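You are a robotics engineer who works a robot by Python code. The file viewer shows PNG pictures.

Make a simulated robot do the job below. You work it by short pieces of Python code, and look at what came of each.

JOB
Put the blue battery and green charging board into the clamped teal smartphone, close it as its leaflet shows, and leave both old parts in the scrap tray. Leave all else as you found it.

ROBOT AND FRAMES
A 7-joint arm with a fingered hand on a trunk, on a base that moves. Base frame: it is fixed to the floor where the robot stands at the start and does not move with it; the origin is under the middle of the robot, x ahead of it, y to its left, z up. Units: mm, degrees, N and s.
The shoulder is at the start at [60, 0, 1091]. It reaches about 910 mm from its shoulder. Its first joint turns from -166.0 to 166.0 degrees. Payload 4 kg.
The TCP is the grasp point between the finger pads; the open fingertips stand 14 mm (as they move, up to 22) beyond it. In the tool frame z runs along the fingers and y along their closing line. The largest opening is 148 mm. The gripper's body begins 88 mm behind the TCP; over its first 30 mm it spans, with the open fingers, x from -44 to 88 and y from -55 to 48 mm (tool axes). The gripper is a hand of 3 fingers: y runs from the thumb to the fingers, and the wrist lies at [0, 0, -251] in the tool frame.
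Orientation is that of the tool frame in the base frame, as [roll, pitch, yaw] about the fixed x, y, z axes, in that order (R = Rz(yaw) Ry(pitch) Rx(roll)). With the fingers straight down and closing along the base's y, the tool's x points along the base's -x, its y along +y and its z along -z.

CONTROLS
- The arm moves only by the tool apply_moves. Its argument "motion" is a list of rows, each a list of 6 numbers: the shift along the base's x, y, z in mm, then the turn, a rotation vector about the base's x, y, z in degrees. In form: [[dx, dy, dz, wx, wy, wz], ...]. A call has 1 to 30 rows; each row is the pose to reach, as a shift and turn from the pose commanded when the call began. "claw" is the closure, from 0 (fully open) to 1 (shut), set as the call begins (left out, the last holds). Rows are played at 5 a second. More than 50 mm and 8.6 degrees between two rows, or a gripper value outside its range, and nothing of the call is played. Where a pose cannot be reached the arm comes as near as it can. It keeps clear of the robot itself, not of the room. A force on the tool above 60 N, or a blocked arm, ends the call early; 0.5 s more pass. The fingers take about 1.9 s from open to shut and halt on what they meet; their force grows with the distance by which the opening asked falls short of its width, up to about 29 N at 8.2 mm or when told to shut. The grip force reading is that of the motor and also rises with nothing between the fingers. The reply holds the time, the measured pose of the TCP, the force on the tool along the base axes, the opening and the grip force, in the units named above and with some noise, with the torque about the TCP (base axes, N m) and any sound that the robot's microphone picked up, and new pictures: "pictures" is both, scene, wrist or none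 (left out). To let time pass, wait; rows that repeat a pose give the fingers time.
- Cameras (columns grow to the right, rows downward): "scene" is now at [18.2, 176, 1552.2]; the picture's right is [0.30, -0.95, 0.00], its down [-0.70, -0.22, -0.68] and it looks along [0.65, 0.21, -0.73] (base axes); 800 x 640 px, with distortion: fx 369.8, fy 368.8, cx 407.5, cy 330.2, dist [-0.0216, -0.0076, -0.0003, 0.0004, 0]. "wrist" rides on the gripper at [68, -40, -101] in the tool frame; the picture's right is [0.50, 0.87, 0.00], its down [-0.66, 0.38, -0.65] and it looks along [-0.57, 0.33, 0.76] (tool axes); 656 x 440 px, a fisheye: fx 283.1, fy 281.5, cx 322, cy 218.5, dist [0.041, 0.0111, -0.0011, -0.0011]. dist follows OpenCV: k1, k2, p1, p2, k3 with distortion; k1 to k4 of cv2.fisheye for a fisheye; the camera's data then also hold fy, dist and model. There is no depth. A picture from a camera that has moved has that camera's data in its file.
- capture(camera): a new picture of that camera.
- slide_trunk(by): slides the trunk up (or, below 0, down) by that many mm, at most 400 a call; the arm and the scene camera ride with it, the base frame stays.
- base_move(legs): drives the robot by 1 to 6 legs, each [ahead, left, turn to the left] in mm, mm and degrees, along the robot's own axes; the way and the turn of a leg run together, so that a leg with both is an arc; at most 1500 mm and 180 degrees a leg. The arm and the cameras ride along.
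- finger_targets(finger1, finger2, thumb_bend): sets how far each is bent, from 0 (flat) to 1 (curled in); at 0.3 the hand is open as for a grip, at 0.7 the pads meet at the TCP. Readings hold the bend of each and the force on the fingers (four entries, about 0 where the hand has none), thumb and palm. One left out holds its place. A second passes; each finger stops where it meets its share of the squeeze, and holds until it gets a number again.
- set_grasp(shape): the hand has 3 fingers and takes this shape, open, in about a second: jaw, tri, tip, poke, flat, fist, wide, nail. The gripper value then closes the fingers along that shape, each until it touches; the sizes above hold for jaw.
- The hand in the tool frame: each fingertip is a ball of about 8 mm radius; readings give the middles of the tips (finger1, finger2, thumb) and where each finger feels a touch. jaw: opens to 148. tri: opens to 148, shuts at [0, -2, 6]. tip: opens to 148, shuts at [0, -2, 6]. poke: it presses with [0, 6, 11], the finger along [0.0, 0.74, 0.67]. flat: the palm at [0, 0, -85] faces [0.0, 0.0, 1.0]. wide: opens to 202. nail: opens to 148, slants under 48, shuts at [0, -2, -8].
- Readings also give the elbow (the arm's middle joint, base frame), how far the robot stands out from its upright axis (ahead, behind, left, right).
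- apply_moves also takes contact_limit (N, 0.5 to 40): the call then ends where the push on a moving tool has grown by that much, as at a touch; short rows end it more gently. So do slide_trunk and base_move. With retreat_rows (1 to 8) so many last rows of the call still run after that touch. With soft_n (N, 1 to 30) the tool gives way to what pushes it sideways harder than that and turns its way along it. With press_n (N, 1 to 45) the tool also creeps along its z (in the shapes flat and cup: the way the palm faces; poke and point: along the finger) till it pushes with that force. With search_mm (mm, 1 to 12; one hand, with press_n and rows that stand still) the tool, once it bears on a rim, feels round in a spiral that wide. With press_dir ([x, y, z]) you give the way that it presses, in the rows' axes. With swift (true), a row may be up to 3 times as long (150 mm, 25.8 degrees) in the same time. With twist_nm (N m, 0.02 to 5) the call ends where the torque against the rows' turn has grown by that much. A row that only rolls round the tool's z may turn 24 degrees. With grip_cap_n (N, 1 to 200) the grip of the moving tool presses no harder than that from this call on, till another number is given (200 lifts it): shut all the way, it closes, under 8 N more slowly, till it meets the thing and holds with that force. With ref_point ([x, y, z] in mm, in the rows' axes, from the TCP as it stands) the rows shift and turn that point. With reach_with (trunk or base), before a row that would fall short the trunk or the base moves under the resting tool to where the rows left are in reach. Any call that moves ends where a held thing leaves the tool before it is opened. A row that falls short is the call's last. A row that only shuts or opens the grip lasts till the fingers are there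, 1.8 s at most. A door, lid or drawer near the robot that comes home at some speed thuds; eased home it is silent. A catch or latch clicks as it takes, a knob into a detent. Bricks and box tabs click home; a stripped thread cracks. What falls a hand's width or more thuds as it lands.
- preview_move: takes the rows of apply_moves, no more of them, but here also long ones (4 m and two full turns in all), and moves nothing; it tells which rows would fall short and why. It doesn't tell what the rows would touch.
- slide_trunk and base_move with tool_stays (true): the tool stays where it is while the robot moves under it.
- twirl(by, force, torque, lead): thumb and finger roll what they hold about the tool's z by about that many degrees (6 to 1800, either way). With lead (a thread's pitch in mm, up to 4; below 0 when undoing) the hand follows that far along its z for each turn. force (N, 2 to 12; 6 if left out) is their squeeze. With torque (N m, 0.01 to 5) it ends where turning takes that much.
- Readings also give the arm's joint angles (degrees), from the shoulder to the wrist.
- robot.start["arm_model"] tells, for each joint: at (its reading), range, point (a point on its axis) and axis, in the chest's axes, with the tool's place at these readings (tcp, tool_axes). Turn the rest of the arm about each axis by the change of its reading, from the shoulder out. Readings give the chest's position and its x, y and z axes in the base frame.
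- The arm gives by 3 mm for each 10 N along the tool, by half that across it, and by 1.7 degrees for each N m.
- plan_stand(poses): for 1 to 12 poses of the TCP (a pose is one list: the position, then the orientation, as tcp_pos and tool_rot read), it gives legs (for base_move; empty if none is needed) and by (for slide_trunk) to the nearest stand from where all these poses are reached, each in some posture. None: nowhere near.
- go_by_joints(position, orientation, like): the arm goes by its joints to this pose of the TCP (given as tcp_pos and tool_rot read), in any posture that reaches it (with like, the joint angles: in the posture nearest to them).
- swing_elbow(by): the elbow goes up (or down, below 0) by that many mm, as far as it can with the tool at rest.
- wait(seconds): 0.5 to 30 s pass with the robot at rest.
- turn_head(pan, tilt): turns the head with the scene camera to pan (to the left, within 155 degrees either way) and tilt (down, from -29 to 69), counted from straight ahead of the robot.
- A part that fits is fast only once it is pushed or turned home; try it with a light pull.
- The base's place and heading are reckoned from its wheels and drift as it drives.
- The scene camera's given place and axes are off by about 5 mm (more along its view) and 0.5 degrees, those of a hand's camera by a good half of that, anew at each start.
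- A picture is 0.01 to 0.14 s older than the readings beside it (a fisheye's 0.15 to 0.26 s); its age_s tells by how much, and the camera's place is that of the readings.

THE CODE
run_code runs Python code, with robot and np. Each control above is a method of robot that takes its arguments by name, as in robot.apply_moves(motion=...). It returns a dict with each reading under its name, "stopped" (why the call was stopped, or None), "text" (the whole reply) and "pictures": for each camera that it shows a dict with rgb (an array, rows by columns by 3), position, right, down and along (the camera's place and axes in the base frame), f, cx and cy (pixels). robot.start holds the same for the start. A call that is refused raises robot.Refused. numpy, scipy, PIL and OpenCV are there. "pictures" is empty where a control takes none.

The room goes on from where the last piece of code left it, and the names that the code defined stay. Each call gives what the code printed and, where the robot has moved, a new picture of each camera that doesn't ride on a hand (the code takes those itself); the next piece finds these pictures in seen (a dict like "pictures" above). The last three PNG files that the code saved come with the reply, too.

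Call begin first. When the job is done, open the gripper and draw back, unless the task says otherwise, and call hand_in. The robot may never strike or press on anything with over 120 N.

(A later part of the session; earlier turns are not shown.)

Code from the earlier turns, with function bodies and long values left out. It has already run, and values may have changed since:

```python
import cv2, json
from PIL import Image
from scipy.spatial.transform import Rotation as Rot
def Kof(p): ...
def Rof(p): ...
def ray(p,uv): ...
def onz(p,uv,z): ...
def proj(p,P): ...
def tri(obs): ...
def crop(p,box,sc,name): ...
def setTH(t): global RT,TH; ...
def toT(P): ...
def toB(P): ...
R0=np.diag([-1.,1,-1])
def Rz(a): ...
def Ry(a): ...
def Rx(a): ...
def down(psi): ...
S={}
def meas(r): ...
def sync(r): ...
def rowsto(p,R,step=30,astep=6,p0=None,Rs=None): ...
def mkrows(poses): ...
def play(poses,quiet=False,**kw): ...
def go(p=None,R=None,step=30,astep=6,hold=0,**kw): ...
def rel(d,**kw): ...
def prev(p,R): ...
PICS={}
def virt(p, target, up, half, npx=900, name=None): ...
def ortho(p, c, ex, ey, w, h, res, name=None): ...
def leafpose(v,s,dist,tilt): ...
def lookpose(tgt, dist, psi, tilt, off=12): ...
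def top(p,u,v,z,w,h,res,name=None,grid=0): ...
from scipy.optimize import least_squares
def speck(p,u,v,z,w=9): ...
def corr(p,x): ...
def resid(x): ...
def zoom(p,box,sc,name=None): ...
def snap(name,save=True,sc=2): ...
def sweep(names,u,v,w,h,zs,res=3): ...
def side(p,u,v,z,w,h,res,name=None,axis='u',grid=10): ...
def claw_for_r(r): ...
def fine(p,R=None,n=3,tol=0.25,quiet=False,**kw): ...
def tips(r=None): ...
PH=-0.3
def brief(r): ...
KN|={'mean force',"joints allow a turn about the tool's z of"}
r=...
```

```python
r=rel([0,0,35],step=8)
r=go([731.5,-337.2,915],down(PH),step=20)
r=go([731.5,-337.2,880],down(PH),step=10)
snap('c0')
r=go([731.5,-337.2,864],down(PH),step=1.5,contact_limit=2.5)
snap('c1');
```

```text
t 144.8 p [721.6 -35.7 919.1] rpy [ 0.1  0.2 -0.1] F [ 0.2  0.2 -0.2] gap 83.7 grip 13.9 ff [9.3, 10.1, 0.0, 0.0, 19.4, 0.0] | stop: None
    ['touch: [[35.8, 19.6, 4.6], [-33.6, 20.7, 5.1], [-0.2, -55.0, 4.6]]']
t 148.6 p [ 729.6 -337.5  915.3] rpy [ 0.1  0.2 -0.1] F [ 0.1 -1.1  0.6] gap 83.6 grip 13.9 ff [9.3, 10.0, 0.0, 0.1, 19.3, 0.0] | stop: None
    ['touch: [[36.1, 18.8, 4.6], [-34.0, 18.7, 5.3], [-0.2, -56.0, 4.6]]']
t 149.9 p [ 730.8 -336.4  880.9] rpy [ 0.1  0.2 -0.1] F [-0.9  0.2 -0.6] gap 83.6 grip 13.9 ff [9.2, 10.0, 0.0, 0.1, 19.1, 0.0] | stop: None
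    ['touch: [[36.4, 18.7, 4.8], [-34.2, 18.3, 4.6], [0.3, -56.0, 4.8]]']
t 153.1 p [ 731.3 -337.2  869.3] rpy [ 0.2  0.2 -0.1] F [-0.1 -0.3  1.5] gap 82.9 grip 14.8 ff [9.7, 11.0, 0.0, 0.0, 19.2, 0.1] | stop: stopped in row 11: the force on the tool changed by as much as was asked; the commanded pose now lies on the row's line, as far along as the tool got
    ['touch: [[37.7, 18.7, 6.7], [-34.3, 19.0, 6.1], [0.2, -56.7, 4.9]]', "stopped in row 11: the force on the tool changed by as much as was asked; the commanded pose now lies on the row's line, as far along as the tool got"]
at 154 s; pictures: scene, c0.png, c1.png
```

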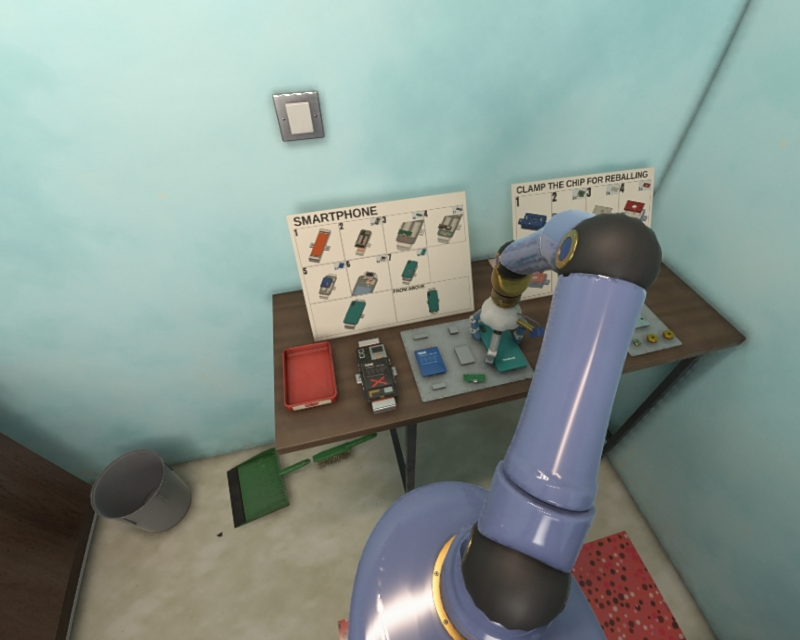

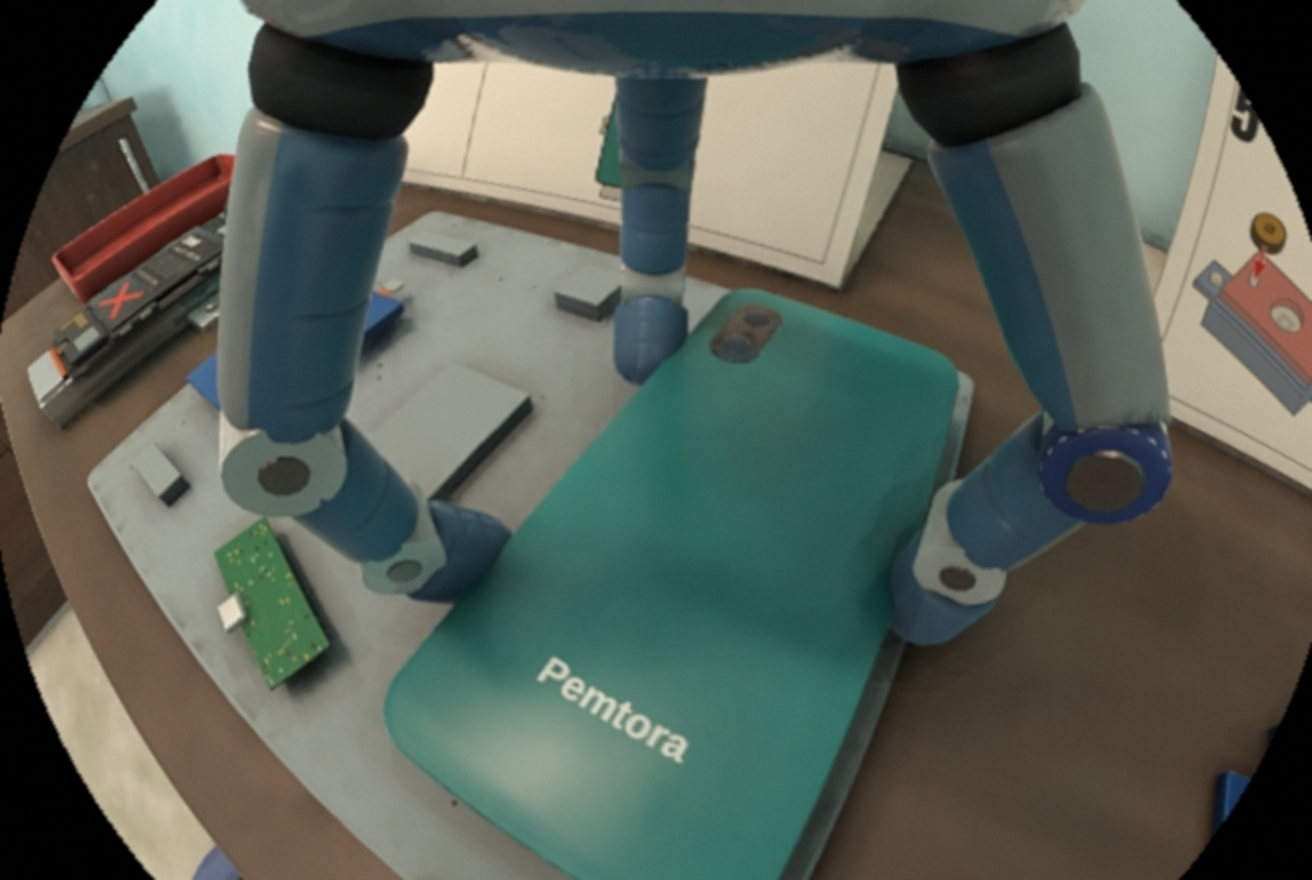

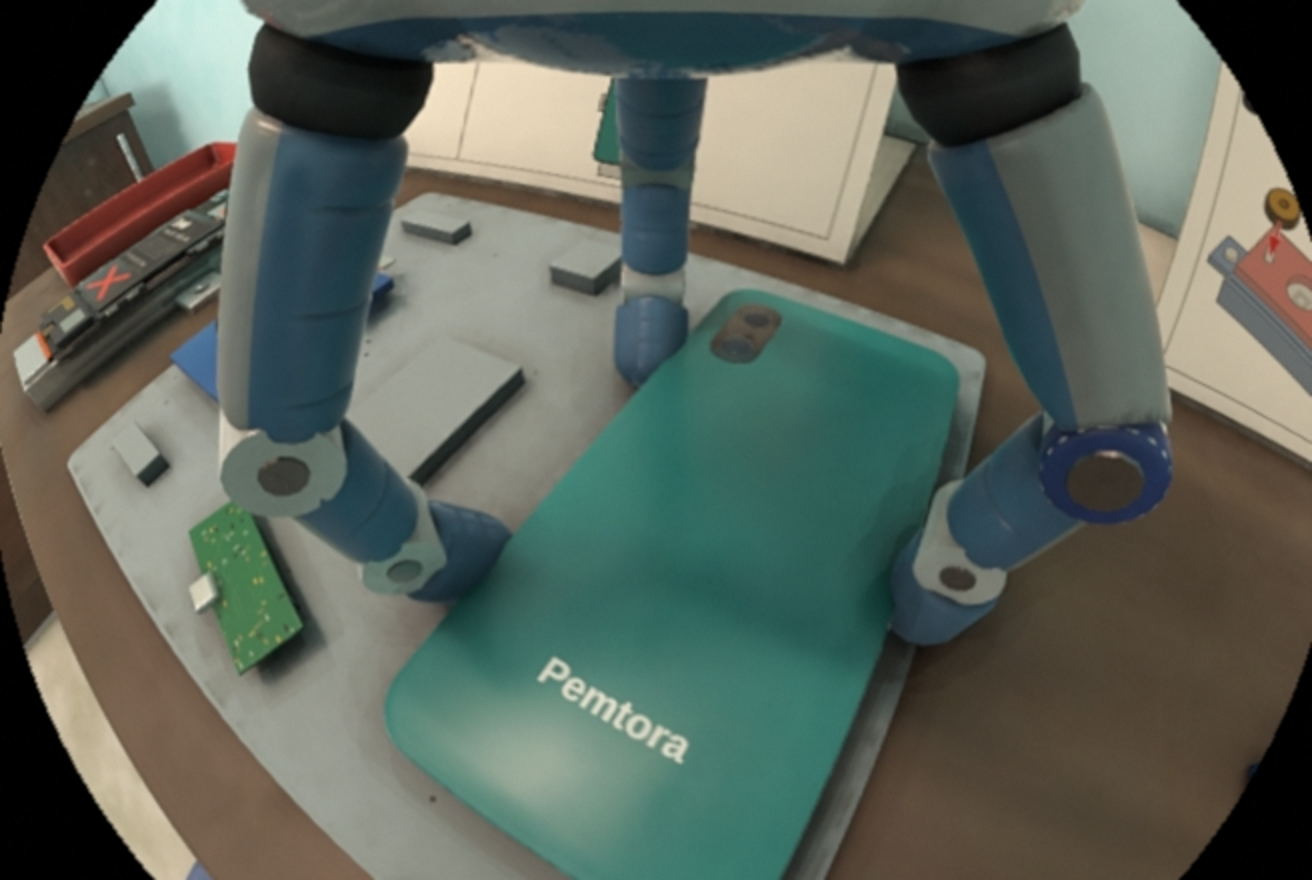

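```python
r=go(claw=claw_for_r(72),hold=6)
r=rel([0,0,50],step=12)
snap('c2')
r=go(claw=0,hold=2,quiet=True)
p,R=lookpose([722,-52,872],175,-30,-20)
go(p+[0,0,25],R,quiet=True); go(p,R)
pp=snap('o0')
top(pp,722,-52,873,110,190,7,'a.png',10);
```

```text
t 156.5 p [ 731.6 -336.7  868.3] rpy [ 0.1  0.2 -0.1] F [-0.  -0.1  0.2] gap 130.4 grip 0.1 ff [0.0, 0.0, 0.1, 0.0, 0.0, 0.0] | stop: None
t 157.9 p [ 731.1 -338.5  919.8] rpy [ 0.1  0.2 -0.1] F [-0.6  0.9  0.4] gap 130.4 grip 0.1 ff [0.1, 0.0, 0.0, 0.0, 0.0, 0.1] | stop: None
p [734.27 -51.53 923.66] view [ 0.16  0.   -0.99] clear leaflet 38.0 min z 890.0
t 162.7 p [734.9 -52.2 923.7] rpy [-10.7  17.1 -31.9] F [ 0.2 -0.6 -0.3] gap 146.5 grip 0.0 ff [0.0, 0.1, 0.0, 0.0, 0.1, 0.0] | stop: None
at 163 s; pictures: scene, c2.png, o0.png, a.png
```

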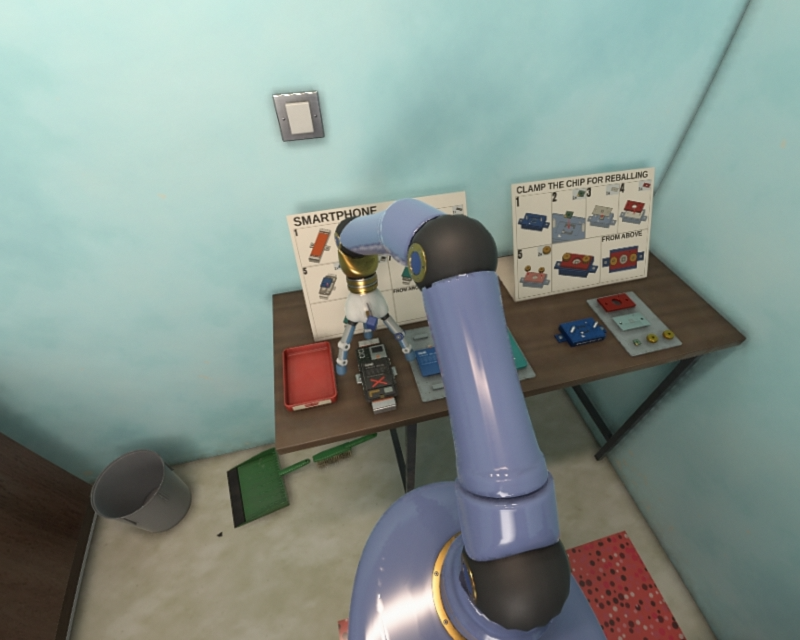

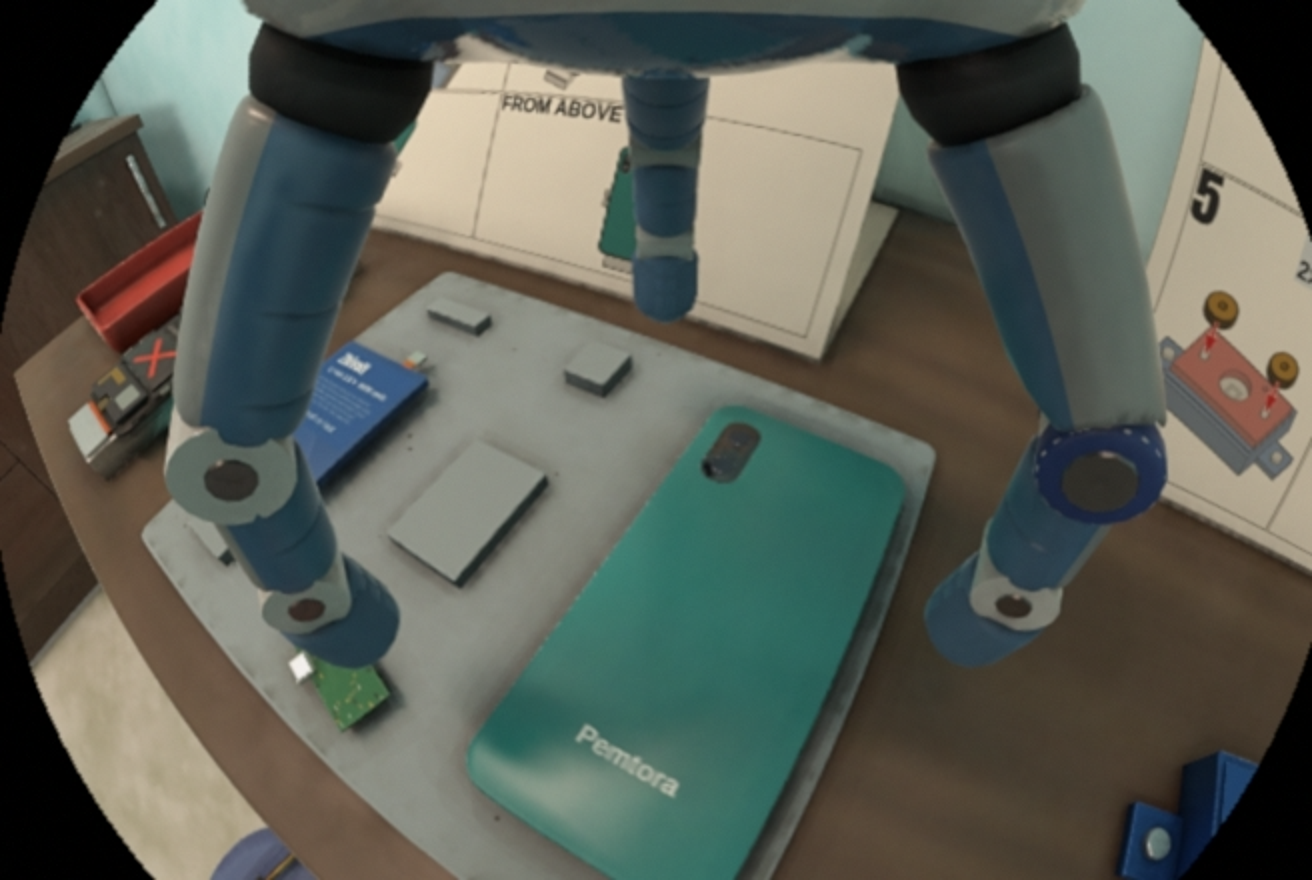

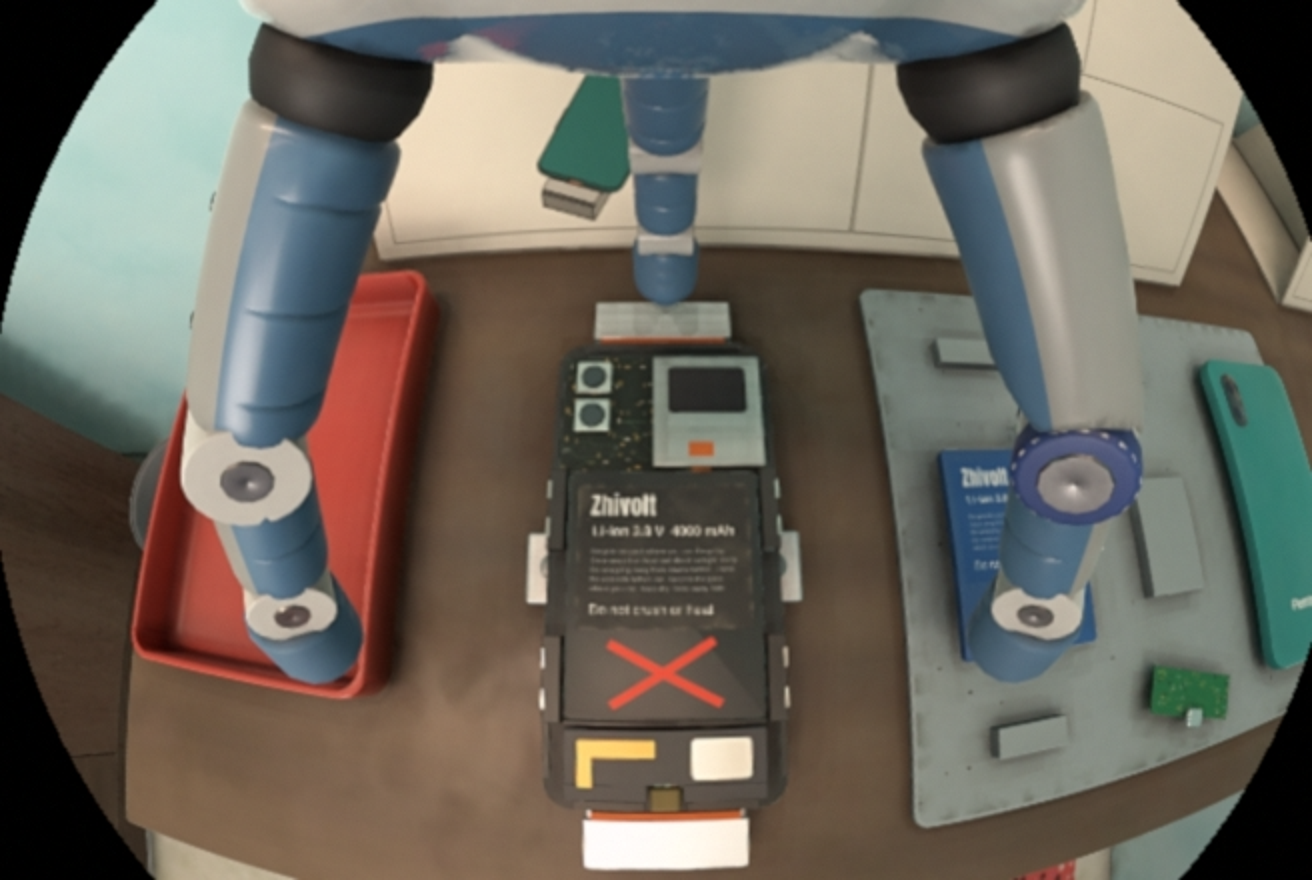

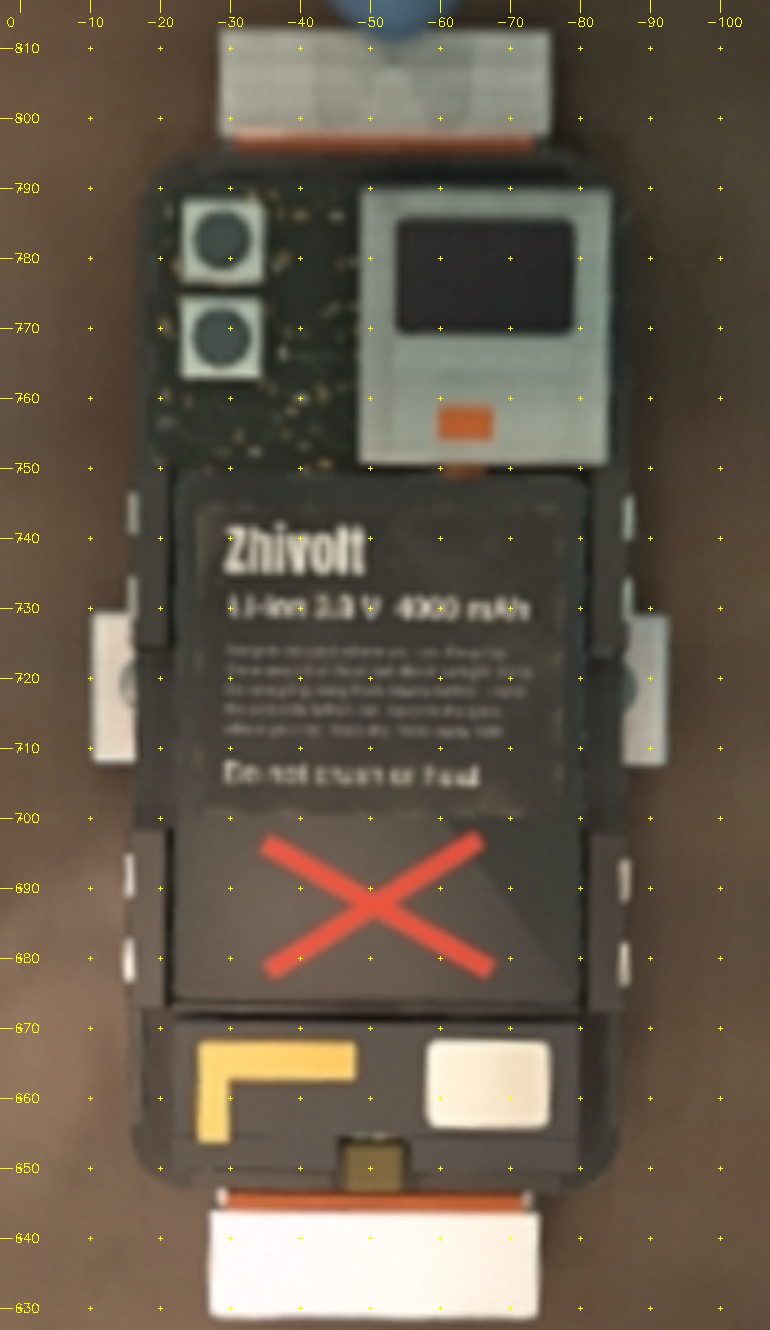

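```python
def gam(im,g=0.6): return (255*(im/255.)**g).astype(np.uint8)
go(S['p']+[-20,0,40],quiet=True)
p,R=lookpose([715,-75,872],165,60,30,off=8)
print(prev(p+[0,0,30],R))
go(p+[0,0,40],R,quiet=True); r=go(p,R); print(r['joint angles'])
pp=snap('s1',save=False)
Image.fromarray(gam(zoom(pp,(150,170,510,340),4.5))).save('a.png')
go(p+[0,0,40],R,quiet=True)
p,R=lookpose([665,-52,872],160,-30,25,off=8)
print(prev(p,R))
go(p+[0,0,40],R,quiet=True); r=go(p,R); print(r['joint angles'])
pp=snap('s2',save=False)
Image.fromarray(gam(zoom(pp,(200,130,460,340),5))).save('b.png')
```

```text
p [ 714.51 -103.79  899.38] view [-0.    0.89 -0.46] clear leaflet 58.0 min z 874.0
every row is in reach
fingertips at the last pose, as now bent (base frame): [[647.0, 118.0, 903.0], [673.0, 243.0, 965.0], [779.0, 171.0, 903.0]]
t 168.8 p [ 713.6 -104.9  899.6] rpy [ 16.1 -25.7  55.9] F [-0.6  0.5  0.5] gap 146.5 grip 0.1 ff [0.0, 0.0, 0.2, 0.0, 0.0, 0.1] | stop: None
[50.8, 45.7, 49.3, 107.4, -4.6, 44.0, -155.5]
p [642.97 -51.5  899.12] view [ 0.85  0.   -0.53] clear leaflet 141.0 min z 876.0
every row is in reach
fingertips at the last pose, as now bent (base frame): [[556.0, 249.0, 876.0], [686.0, 225.0, 928.0], [609.0, 117.0, 876.0]]
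t 174.6 p [642.2 -51.5 898.2] rpy [ 13.2 -21.4 -32.9] F [-1.1 -0.3 -0.3] gap 147.1 grip 0.0 ff [0.0, 0.0, 0.0, 0.0, 0.0, 0.1] | stop: None
[-44.3, 15.5, -30.8, 143.8, -28.8, -1.4, -13.6]
at 175 s; pictures: scene, a.png, b.png
```

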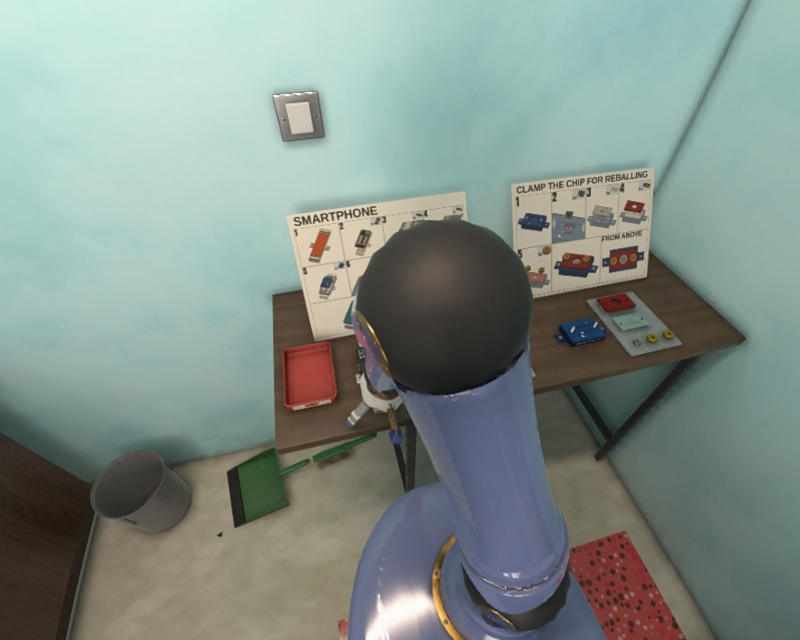

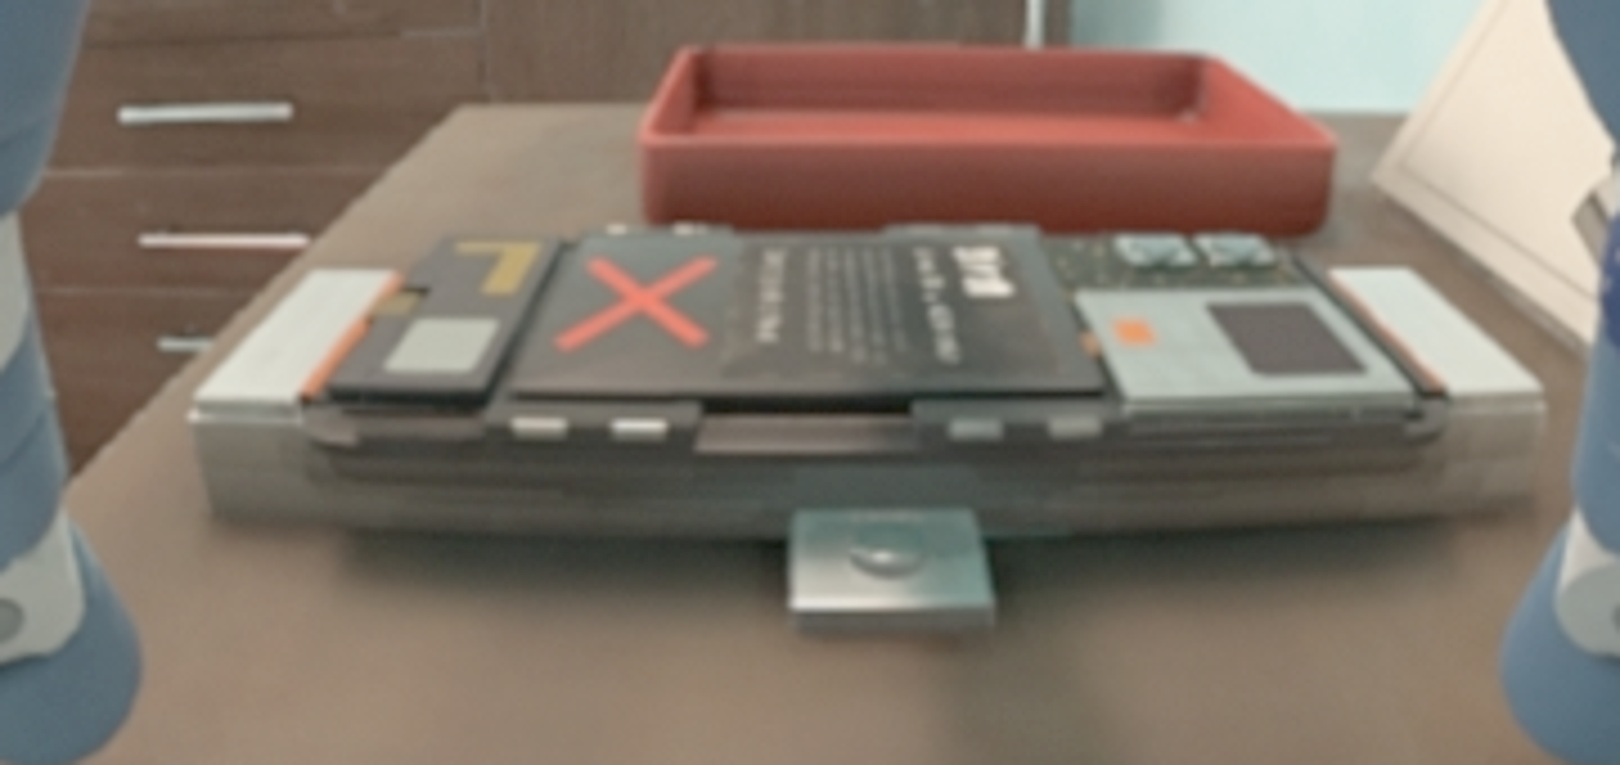

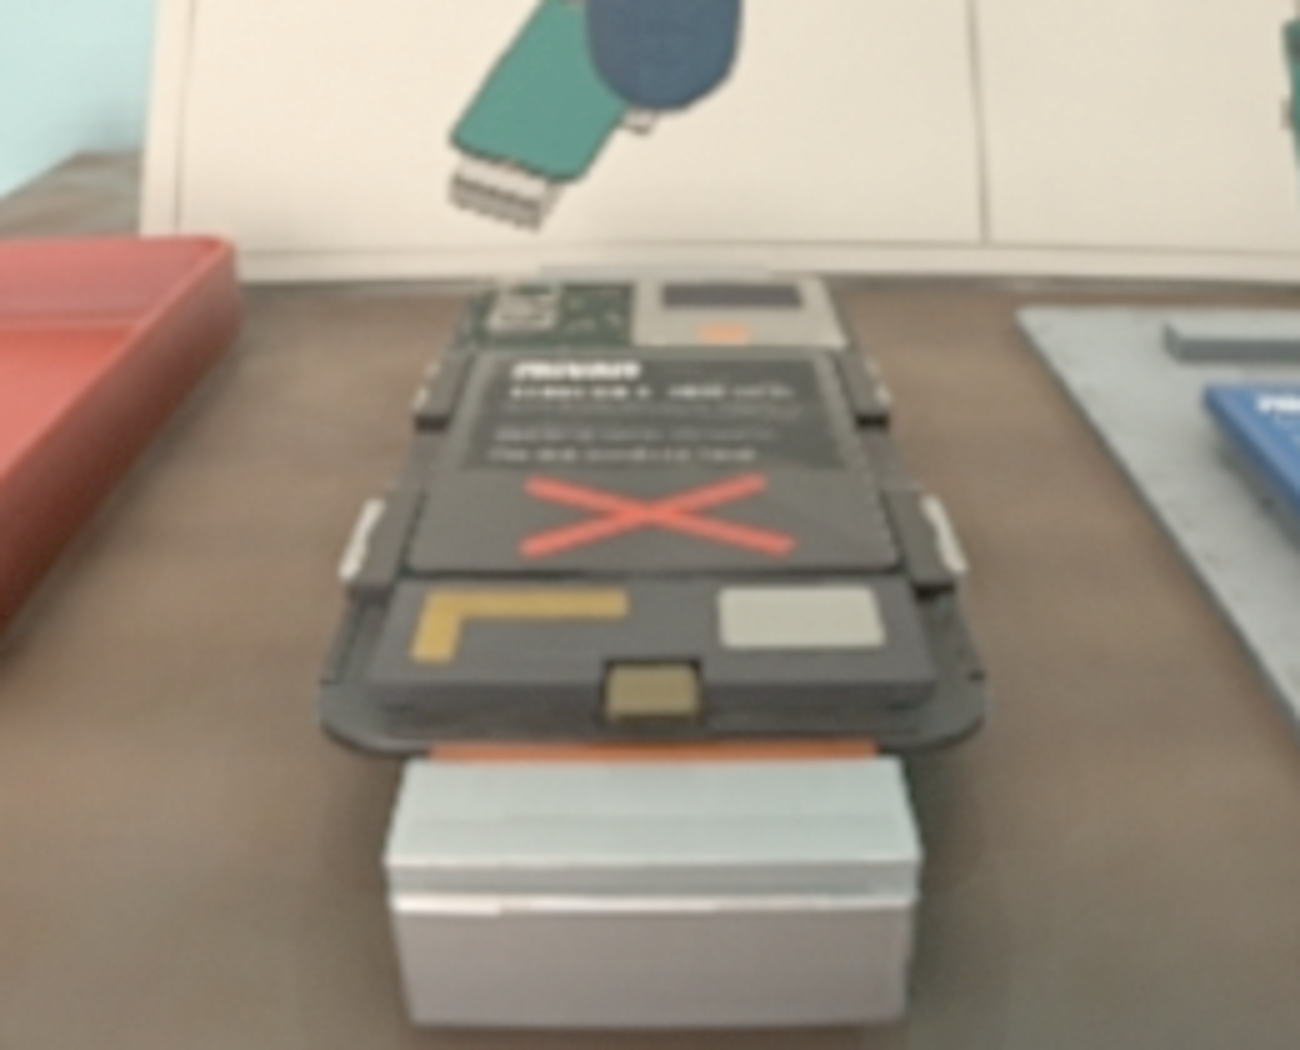

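```python
go(S['p']+[20,0,40],quiet=True)
r=go([700,-52,930],down(-30),quiet=True)
for nm,p,psi in [('o1',[690,-52,900],-30),('o2',[745,-52,900],-30),('o3',[745,-52,900],-120),('o4',[700,-52,900],-120),('o5',[700,-52,900],-210),('o6',[755,-52,900],-210)]:
    r=go(p,down(psi),quiet=True); pp=snap(nm,save=False); print(nm,r['joint angles'],r['stopped'],meas(pp['read'])[0])
ims=[gam(top(PICS[n],722,-52,874,90,170,6,None,10)) for n in ['o2','o3','o6']]
Image.fromarray(np.hstack(ims)).save('a.png')
Image.fromarray(np.vstack([gam(zoom(PICS[n],(200,180,460,340),5)) for n in ['o3','o6']])).save('b.png')
```

```text
o1 [-8.9, 27.0, 1.2, 112.7, -1.5, 40.4, -47.7] None [689.69 -52.43 899.7 ]
o2 [-8.8, 34.0, -0.5, 99.9, -0.1, 46.4, -50.2] None [744.53 -53.63 900.5 ]
o3 [-23.9, 35.9, -20.7, 99.7, 16.3, 47.6, 27.0] None [746.07 -51.99 900.4 ]
o4 [-26.3, 29.9, -21.1, 110.5, 15.4, 42.3, 27.5] None [699.94 -52.2  899.8 ]
o5 [-42.6, 35.6, -42.6, 110.5, 33.1, 46.9, 102.9] None [700.52 -52.11 899.4 ]
o6 [-37.2, 42.4, -40.9, 97.5, 33.8, 53.4, 103.8] None [753.2 -52.  900.1]
at 191 s; pictures: scene, a.png, b.png
```

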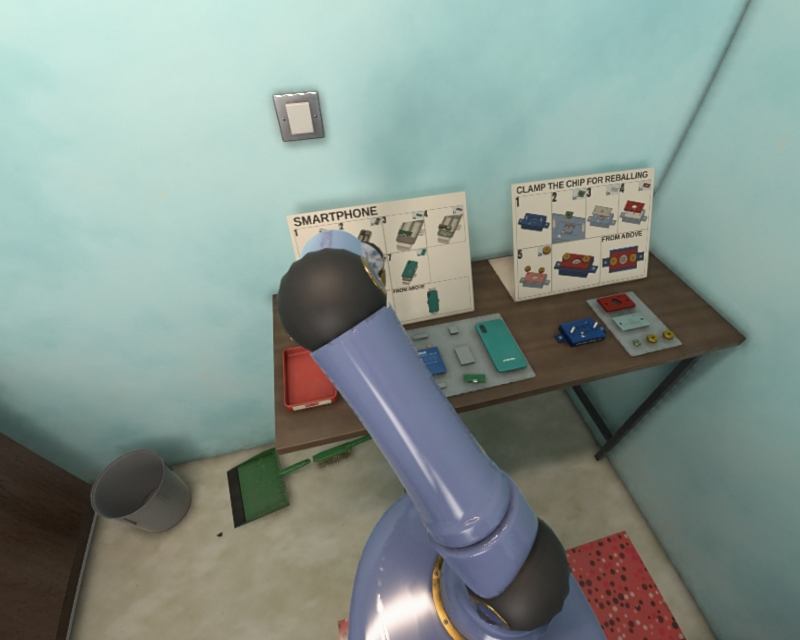

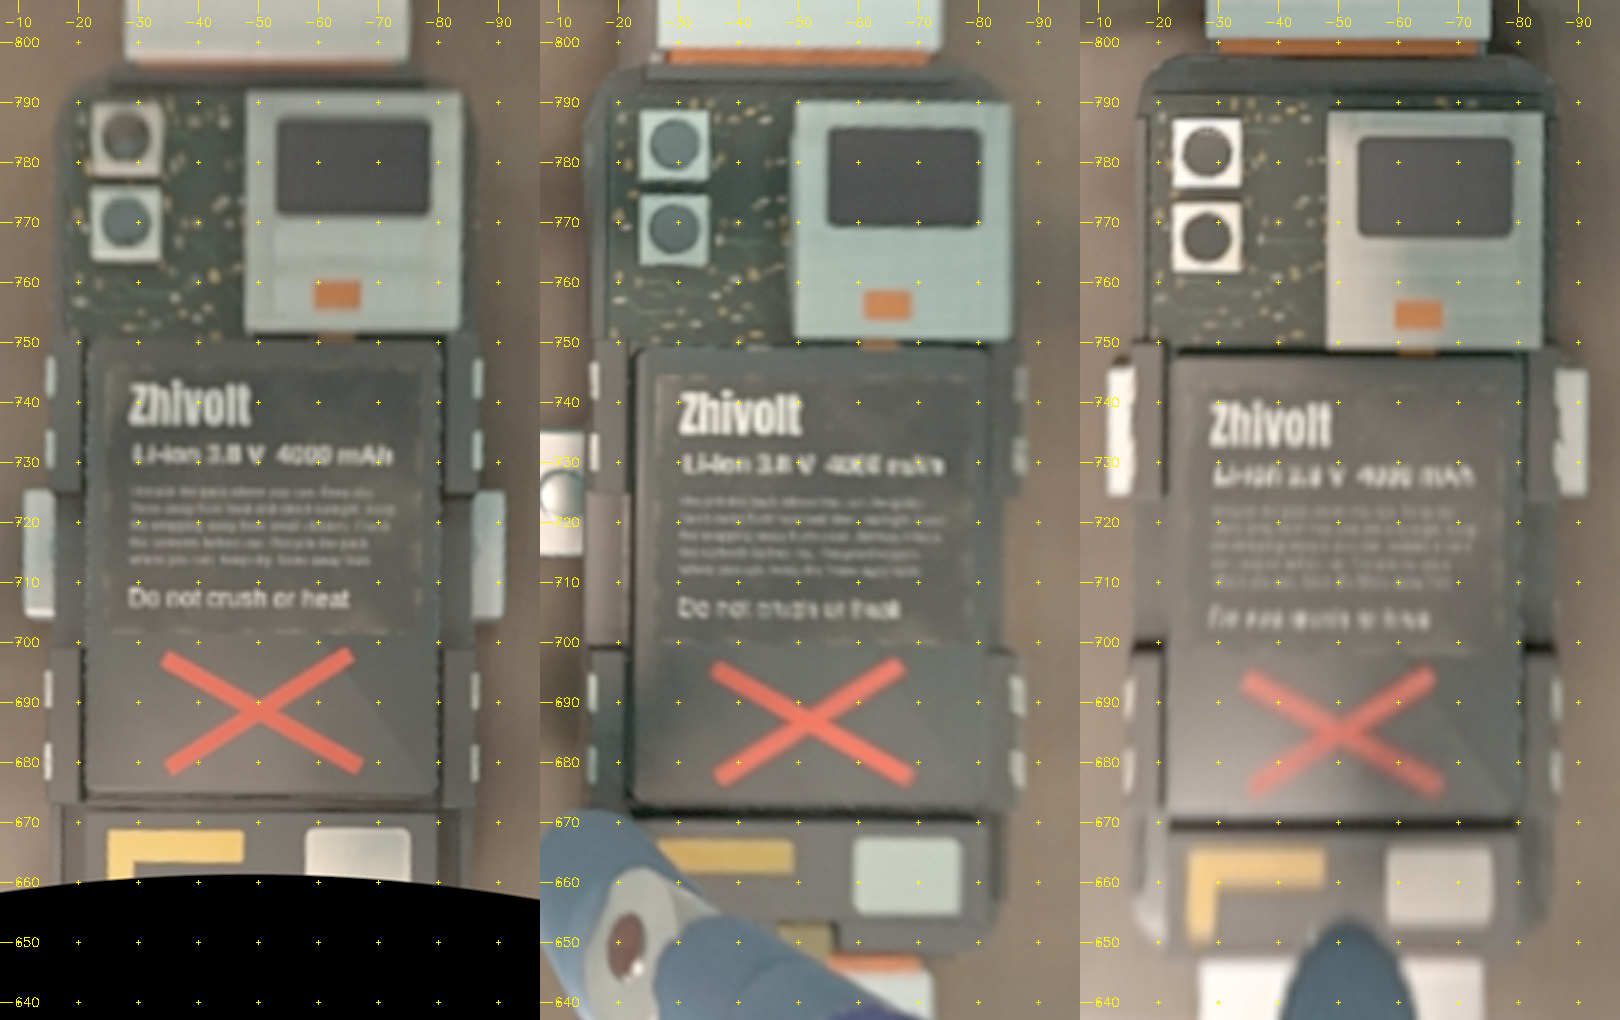

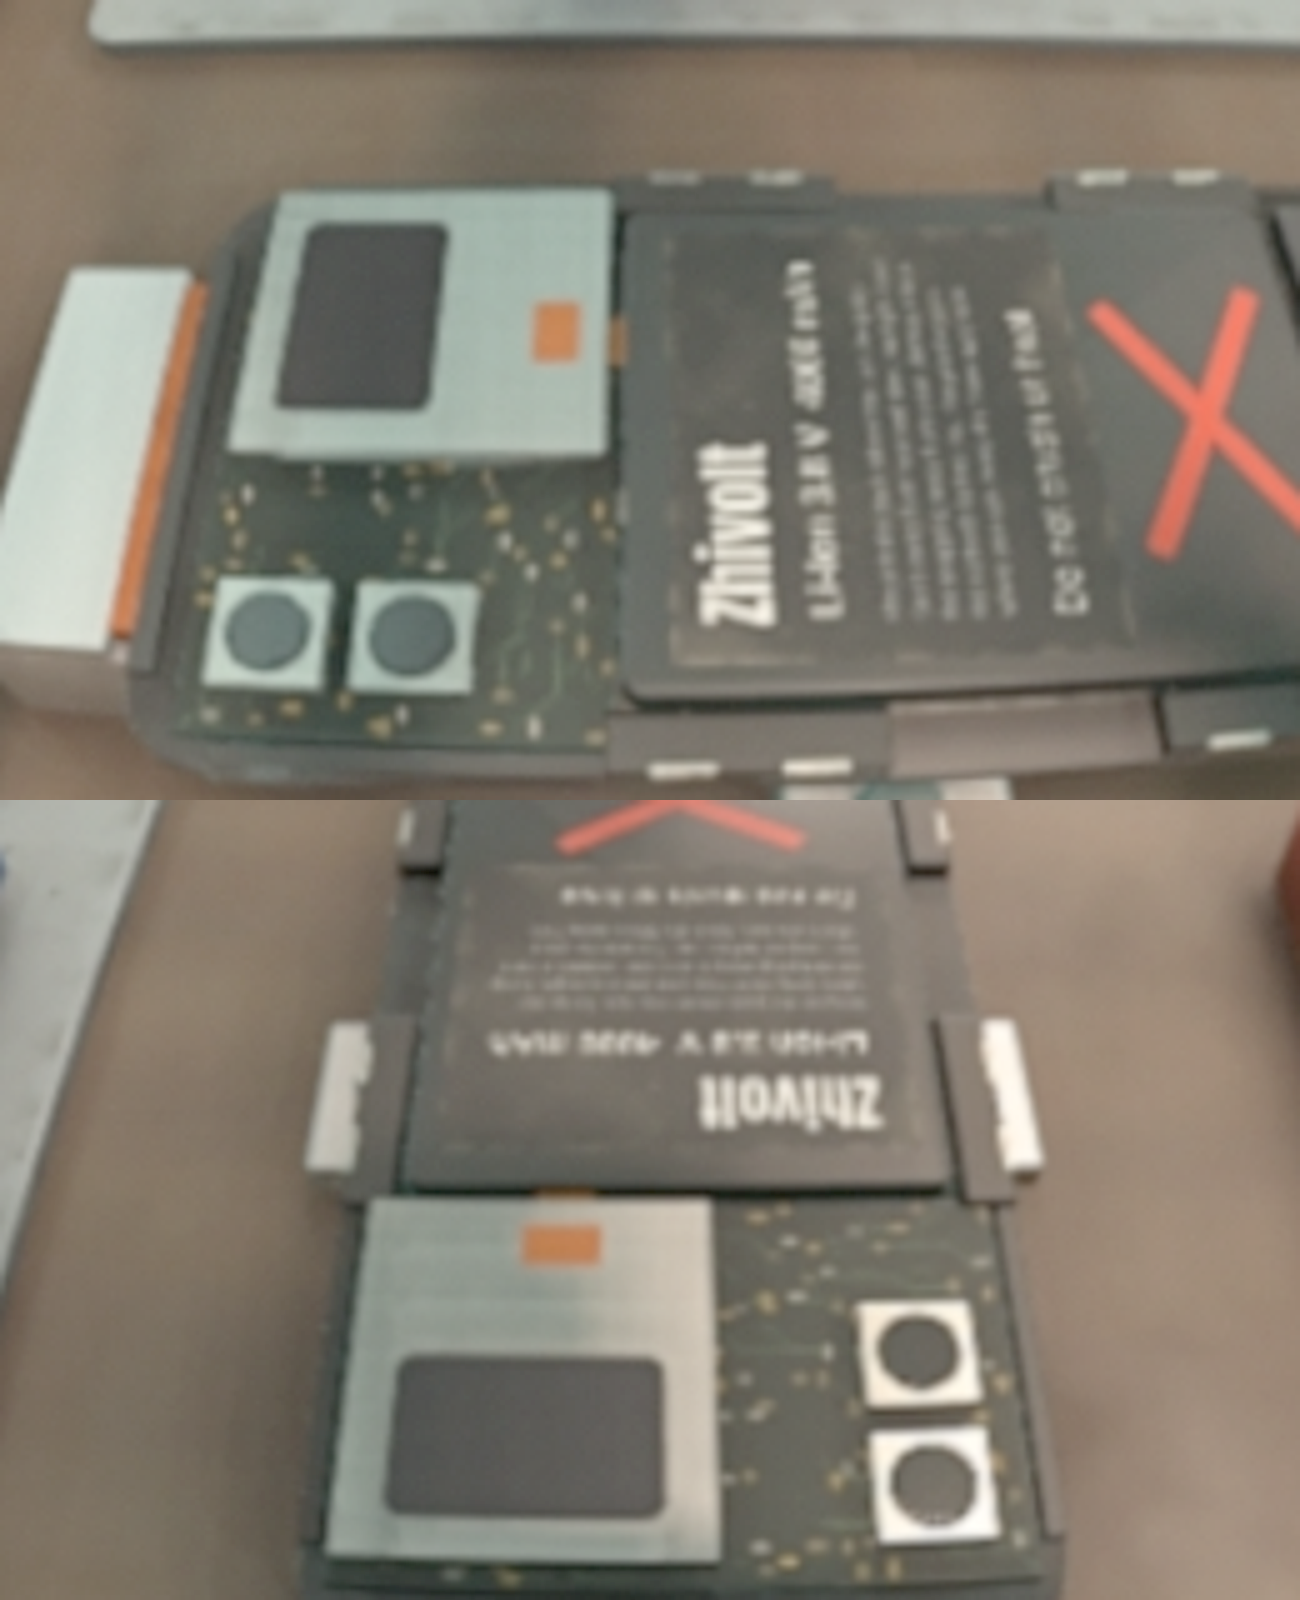

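```python
def gtop(p,u,v,z,w,h,res,ang=0):
    ex=Rz(ang)@[0,-1,0]; ey=Rz(ang)@[1,0,0]
    return ortho(p,[u,v,z],ex,ey,w,h,res)
def prep(im):
    g=(255*(im/255.)**0.6).astype(np.float32)
    return g
def match(T,p,u,v,z,w,h,res=5,srch=4,ang=0):
    im=prep(gtop(p,u,v,z,w+2*srch,h+2*srch,res,ang))
    m=cv2.matchTemplate(im,T,cv2.TM_CCOEFF_NORMED)
    i,j=np.unravel_index(m.argmax(),m.shape)
    if min(i,j)<1 or i>m.shape[0]-2 or j>m.shape[1]-2: return None,0
    di=.5*(m[i-1,j]-m[i+1,j])/(m[i-1,j]-2*m[i,j]+m[i+1,j]); dj=.5*(m[i,j-1]-m[i,j+1])/(m[i,j-1]-2*m[i,j]+m[i,j+1])
    d=Rz(ang)@np.array([srch-(i+di)/res,srch-(j+dj)/res,0])
    return np.array([u,v,z])+d,m[i,j]
FE={'sh_or':(756.5,-63.6,876,13,9),'sh_bl':(777.5,-66.5,876,30,20),'zhiv':(738.5,-39,876,24,10),'mah':(730,-63,876,24,8),'X':(687.5,-50.5,876,24,16),'spw':(662,-66.7,876,22,16),'spL':(664,-32,876,16,12),
'cam1':(782.7,-28.8,875,10,10),'cam2':(768.6,-28.8,875,10,10),'mb1':(757,-33,872,20,9),'mb2':(762,-40,872,8,14),'mb3':(783,-40,872,8,12),
'rl1':(692,-15.7,874,5,9),'rl2':(679.7,-15.5,874,5,9),'rr1':(691,-86.5,874,5,9),'rr2':(679,-86.3,874,5,9),'rl3':(743.5,-16.2,874,5,9),'rr3':(743,-87,874,5,9),
'jbL':(812.5,-28.7,870,6,6),'jbR':(812.3,-75.8,870,6,6),'jfL':(643.7,-27,870,5,5),'jfR':(643.4,-74.2,870,5,5),'port':(651,-50.5,875,7,9)}
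ref=PICS['o0']
FP={k:toT(onz(ref,proj(ref,toB([f[0],f[1],873])),f[2])[0]) for k,f in FE.items()}
def shiftpic(p,x):
    q=dict(p); q['position']=np.array(p['position'])+toB(x[:3])
    Rn=Rot.from_rotvec(toB(x[3:6]),degrees=True).as_matrix()@Rof(p); q['right'],q['down'],q['along']=Rn.T
    return q
VN=['o0','o1','o2','o3','o4','o5','o6','s1','s2']
VX={n:np.zeros(6) for n in VN}
for it in range(3):
    OB=[]
    for k,f in FE.items():
        T=prep(gtop(shiftpic(ref,VX['o0']),*FP[k],f[3],f[4],5))
        for n in VN:
            q=shiftpic(PICS[n],VX[n])
            P,sc=match(T,q,*FP[k],f[3],f[4],srch=4 if it==0 else 3)
            if sc>0.7: OB.append((n,k,proj(q,toB(P))[0],sc))
    ks=list(FE)
    def res2(x):
        Q={n:shiftpic(PICS[n],x[6*i:6*i+6]) for i,n in enumerate(VN)}
        P=x[6*len(VN):].reshape(-1,3)
        e=[(proj(Q[n],toB(P[ks.index(k)]))[0]-uv)/0.3 for n,k,uv,_ in OB]
        return np.concatenate(e+[(x[:6*len(VN)].reshape(-1,6)/[.6,.6,.6,.12,.12,.12]).ravel(),(P-np.array([FP[k] for k in ks])).ravel()*0.02])
    so=least_squares(res2,np.r_[np.concatenate([VX[n] for n in VN]),np.concatenate([FP[k] for k in ks])],loss='soft_l1')
    for i,n in enumerate(VN): VX[n]=so.x[6*i:6*i+6]
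    for i,k in enumerate(ks): FP[k]=so.x[6*len(VN)+3*i:][:3]
e=res2(so.x)[:2*len(OB)].reshape(-1,2)*0.3
for k in ks:
    ii=[i for i,o in enumerate(OB) if o[1]==k]; print(k,FP[k],len(ii),np.linalg.norm(e[ii],axis=1).mean().round(2))
for n in VN: print(n,VX[n])
```

```text
sh_or [756.17 -63.61 875.07] 8 0.12
sh_bl [777.24 -66.21 875.09] 8 0.25
zhiv [738.66 -38.92 875.19] 9 0.18
mah [729.91 -62.65 875.21] 9 0.17
X [687.91 -50.49 875.31] 9 0.1
spw [662.63 -66.63 875.26] 8 0.11
spL [664.6  -32.17 875.25] 7 0.14
cam1 [782.84 -28.54 874.6 ] 6 0.2
cam2 [768.57 -28.5  874.53] 7 0.17
mb1 [757.79 -32.66 872.27] 3 0.07
mb2 [762.74 -39.63 872.41] 6 0.1
mb3 [783.88 -39.47 872.47] 3 0.11
rl1 [692.15 -15.66 873.75] 8 0.3
rl2 [680.09 -15.39 873.67] 8 0.35
rr1 [691.21 -86.75 873.69] 9 0.31
rr2 [679.26 -86.52 873.71] 9 0.29
rl3 [743.59 -15.97 873.78] 6 0.16
rr3 [743.76 -87.3  873.57] 7 0.25
jbL [818.   -27.61 869.11] 7 1.37
jbR [816.32 -76.01 869.78] 6 0.95
jfL [642.3  -26.32 870.74] 7 0.37
jfR [642.35 -74.54 870.34] 8 0.51
port [653.33 -51.14 874.75] 7 0.44
o0 [ 0.05  0.03  1.14  0.   -0.07  0.12]
o1 [ 0.01 -0.22 -0.17  0.05  0.08 -0.07]
o2 [ 0.05 -0.26 -0.5   0.01  0.08 -0.02]
o3 [-0.03  0.16 -0.22  0.15 -0.09  0.18]
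o4 [-0.52 -0.36  0.87 -0.07 -0.01 -0.01]
o5 [-0.14  0.44  0.33  0.02  0.02 -0.  ]
o6 [ 0.54  0.07 -1.1  -0.03  0.03 -0.01]
s1 [-0.66 -0.25 -0.04 -0.02 -0.01 -0.12]
s2 [ 0.86  0.47  0.   -0.12 -0.07  0.03]
at 191 s; pictures: none, as the robot has not moved
```

```python
for n in VN: PICS[n]=shiftpic(PICS[n],VX[n])
go([740,-100,930],down(-120),quiet=True)
go([782,-224,930],down(0),quiet=True)
def touch(zmin,lim=1.5,step=1.0,**kw):
    p=S['p'].copy(); p[2]=zmin
    return go(p,step=step,contact_limit=lim,**kw)
for sh,z0 in (('jaw',874),('nail',866)):
    robot.set_grasp(shape=sh)
    go(claw=0.85,grip_cap_n=200,hold=6,quiet=True)
    go([782,-224,z0],down(0),step=10,contact_limit=3,quiet=True)
    r=touch(850,2)
    r=go(press_n=3,hold=5)
    print(r['fingertips'],tips()[:,2])
    snap('t_'+sh,save=False)
    go([782,-224,900],down(0),step=10,quiet=True)
Image.fromarray(np.vstack([zoom(PICS[n],(230,170,430,300),6) for n in ['t_jaw','t_nail']])).save('a.png')
```

```text
t 207.5 p [ 783.3 -224.3  868.6] rpy [-0.3  0.  -0.3] F [-0.6  0.1  1.7] gap 22.5 grip 0.1 ff [0.2, 1.1, 0.0, 0.0, 0.1, 0.0] | stop: stopped in row 6: the force on the tool changed by as much as was asked; the commanded pose now lies on the row's line, as far along as the tool got
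    ['touch: [-, [-15.2, 8.6, 15.3], -]', "stopped in row 6: the force on the tool changed by as much as was asked; the commanded pose now lies on the row's line, as far along as the tool got"]
t 209.1 p [ 783.1 -224.   868.6] rpy [-0.3  0.1 -0.3] F [-0.3 -0.   2.5] gap 22.7 grip 0.1 ff [3.4, 0.0, 0.0, 0.0, 0.0, 0.0] | stop: None
    ['touch: [[13.6, 9.1, 14.8], -, -]']
[[15.5, 9.3, 6.2], [-17.1, 9.9, 6.3], [-0.5, -19.1, 5.8]] [862.38 862.22 862.9 ]
t 220.4 p [ 780.  -226.4  855. ] rpy [0.2 0.  0.2] F [ 0.7 -1.4  2.3] gap 22.2 grip 0.2 ff [1.9, 0.1, 0.1, 0.0, 0.0, 0.0] | stop: stopped in row 13: the force on the tool changed by as much as was asked; the commanded pose now lies on the row's line, as far along as the tool got
    ['touch: [[35.0, 25.2, -7.2], -, -]', "stopped in row 13: the force on the tool changed by as much as was asked; the commanded pose now lies on the row's line, as far along as the tool got"]
t 221.7 p [ 781.3 -225.2  854. ] rpy [0.4 0.  0.3] F [-0.1 -1.8  2.2] gap 22.2 grip 0.2 ff [3.5, 0.0, 0.0, 0.0, 0.1, 0.1] | stop: None
    ['touch: [[35.4, 25.5, -7.9], -, -]']
[[17.0, 8.8, -8.0], [-15.9, 9.5, -8.3], [0.1, -19.1, -7.6]] [862.06 862.37 861.47]
at 224 s; pictures: scene, a.png
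```

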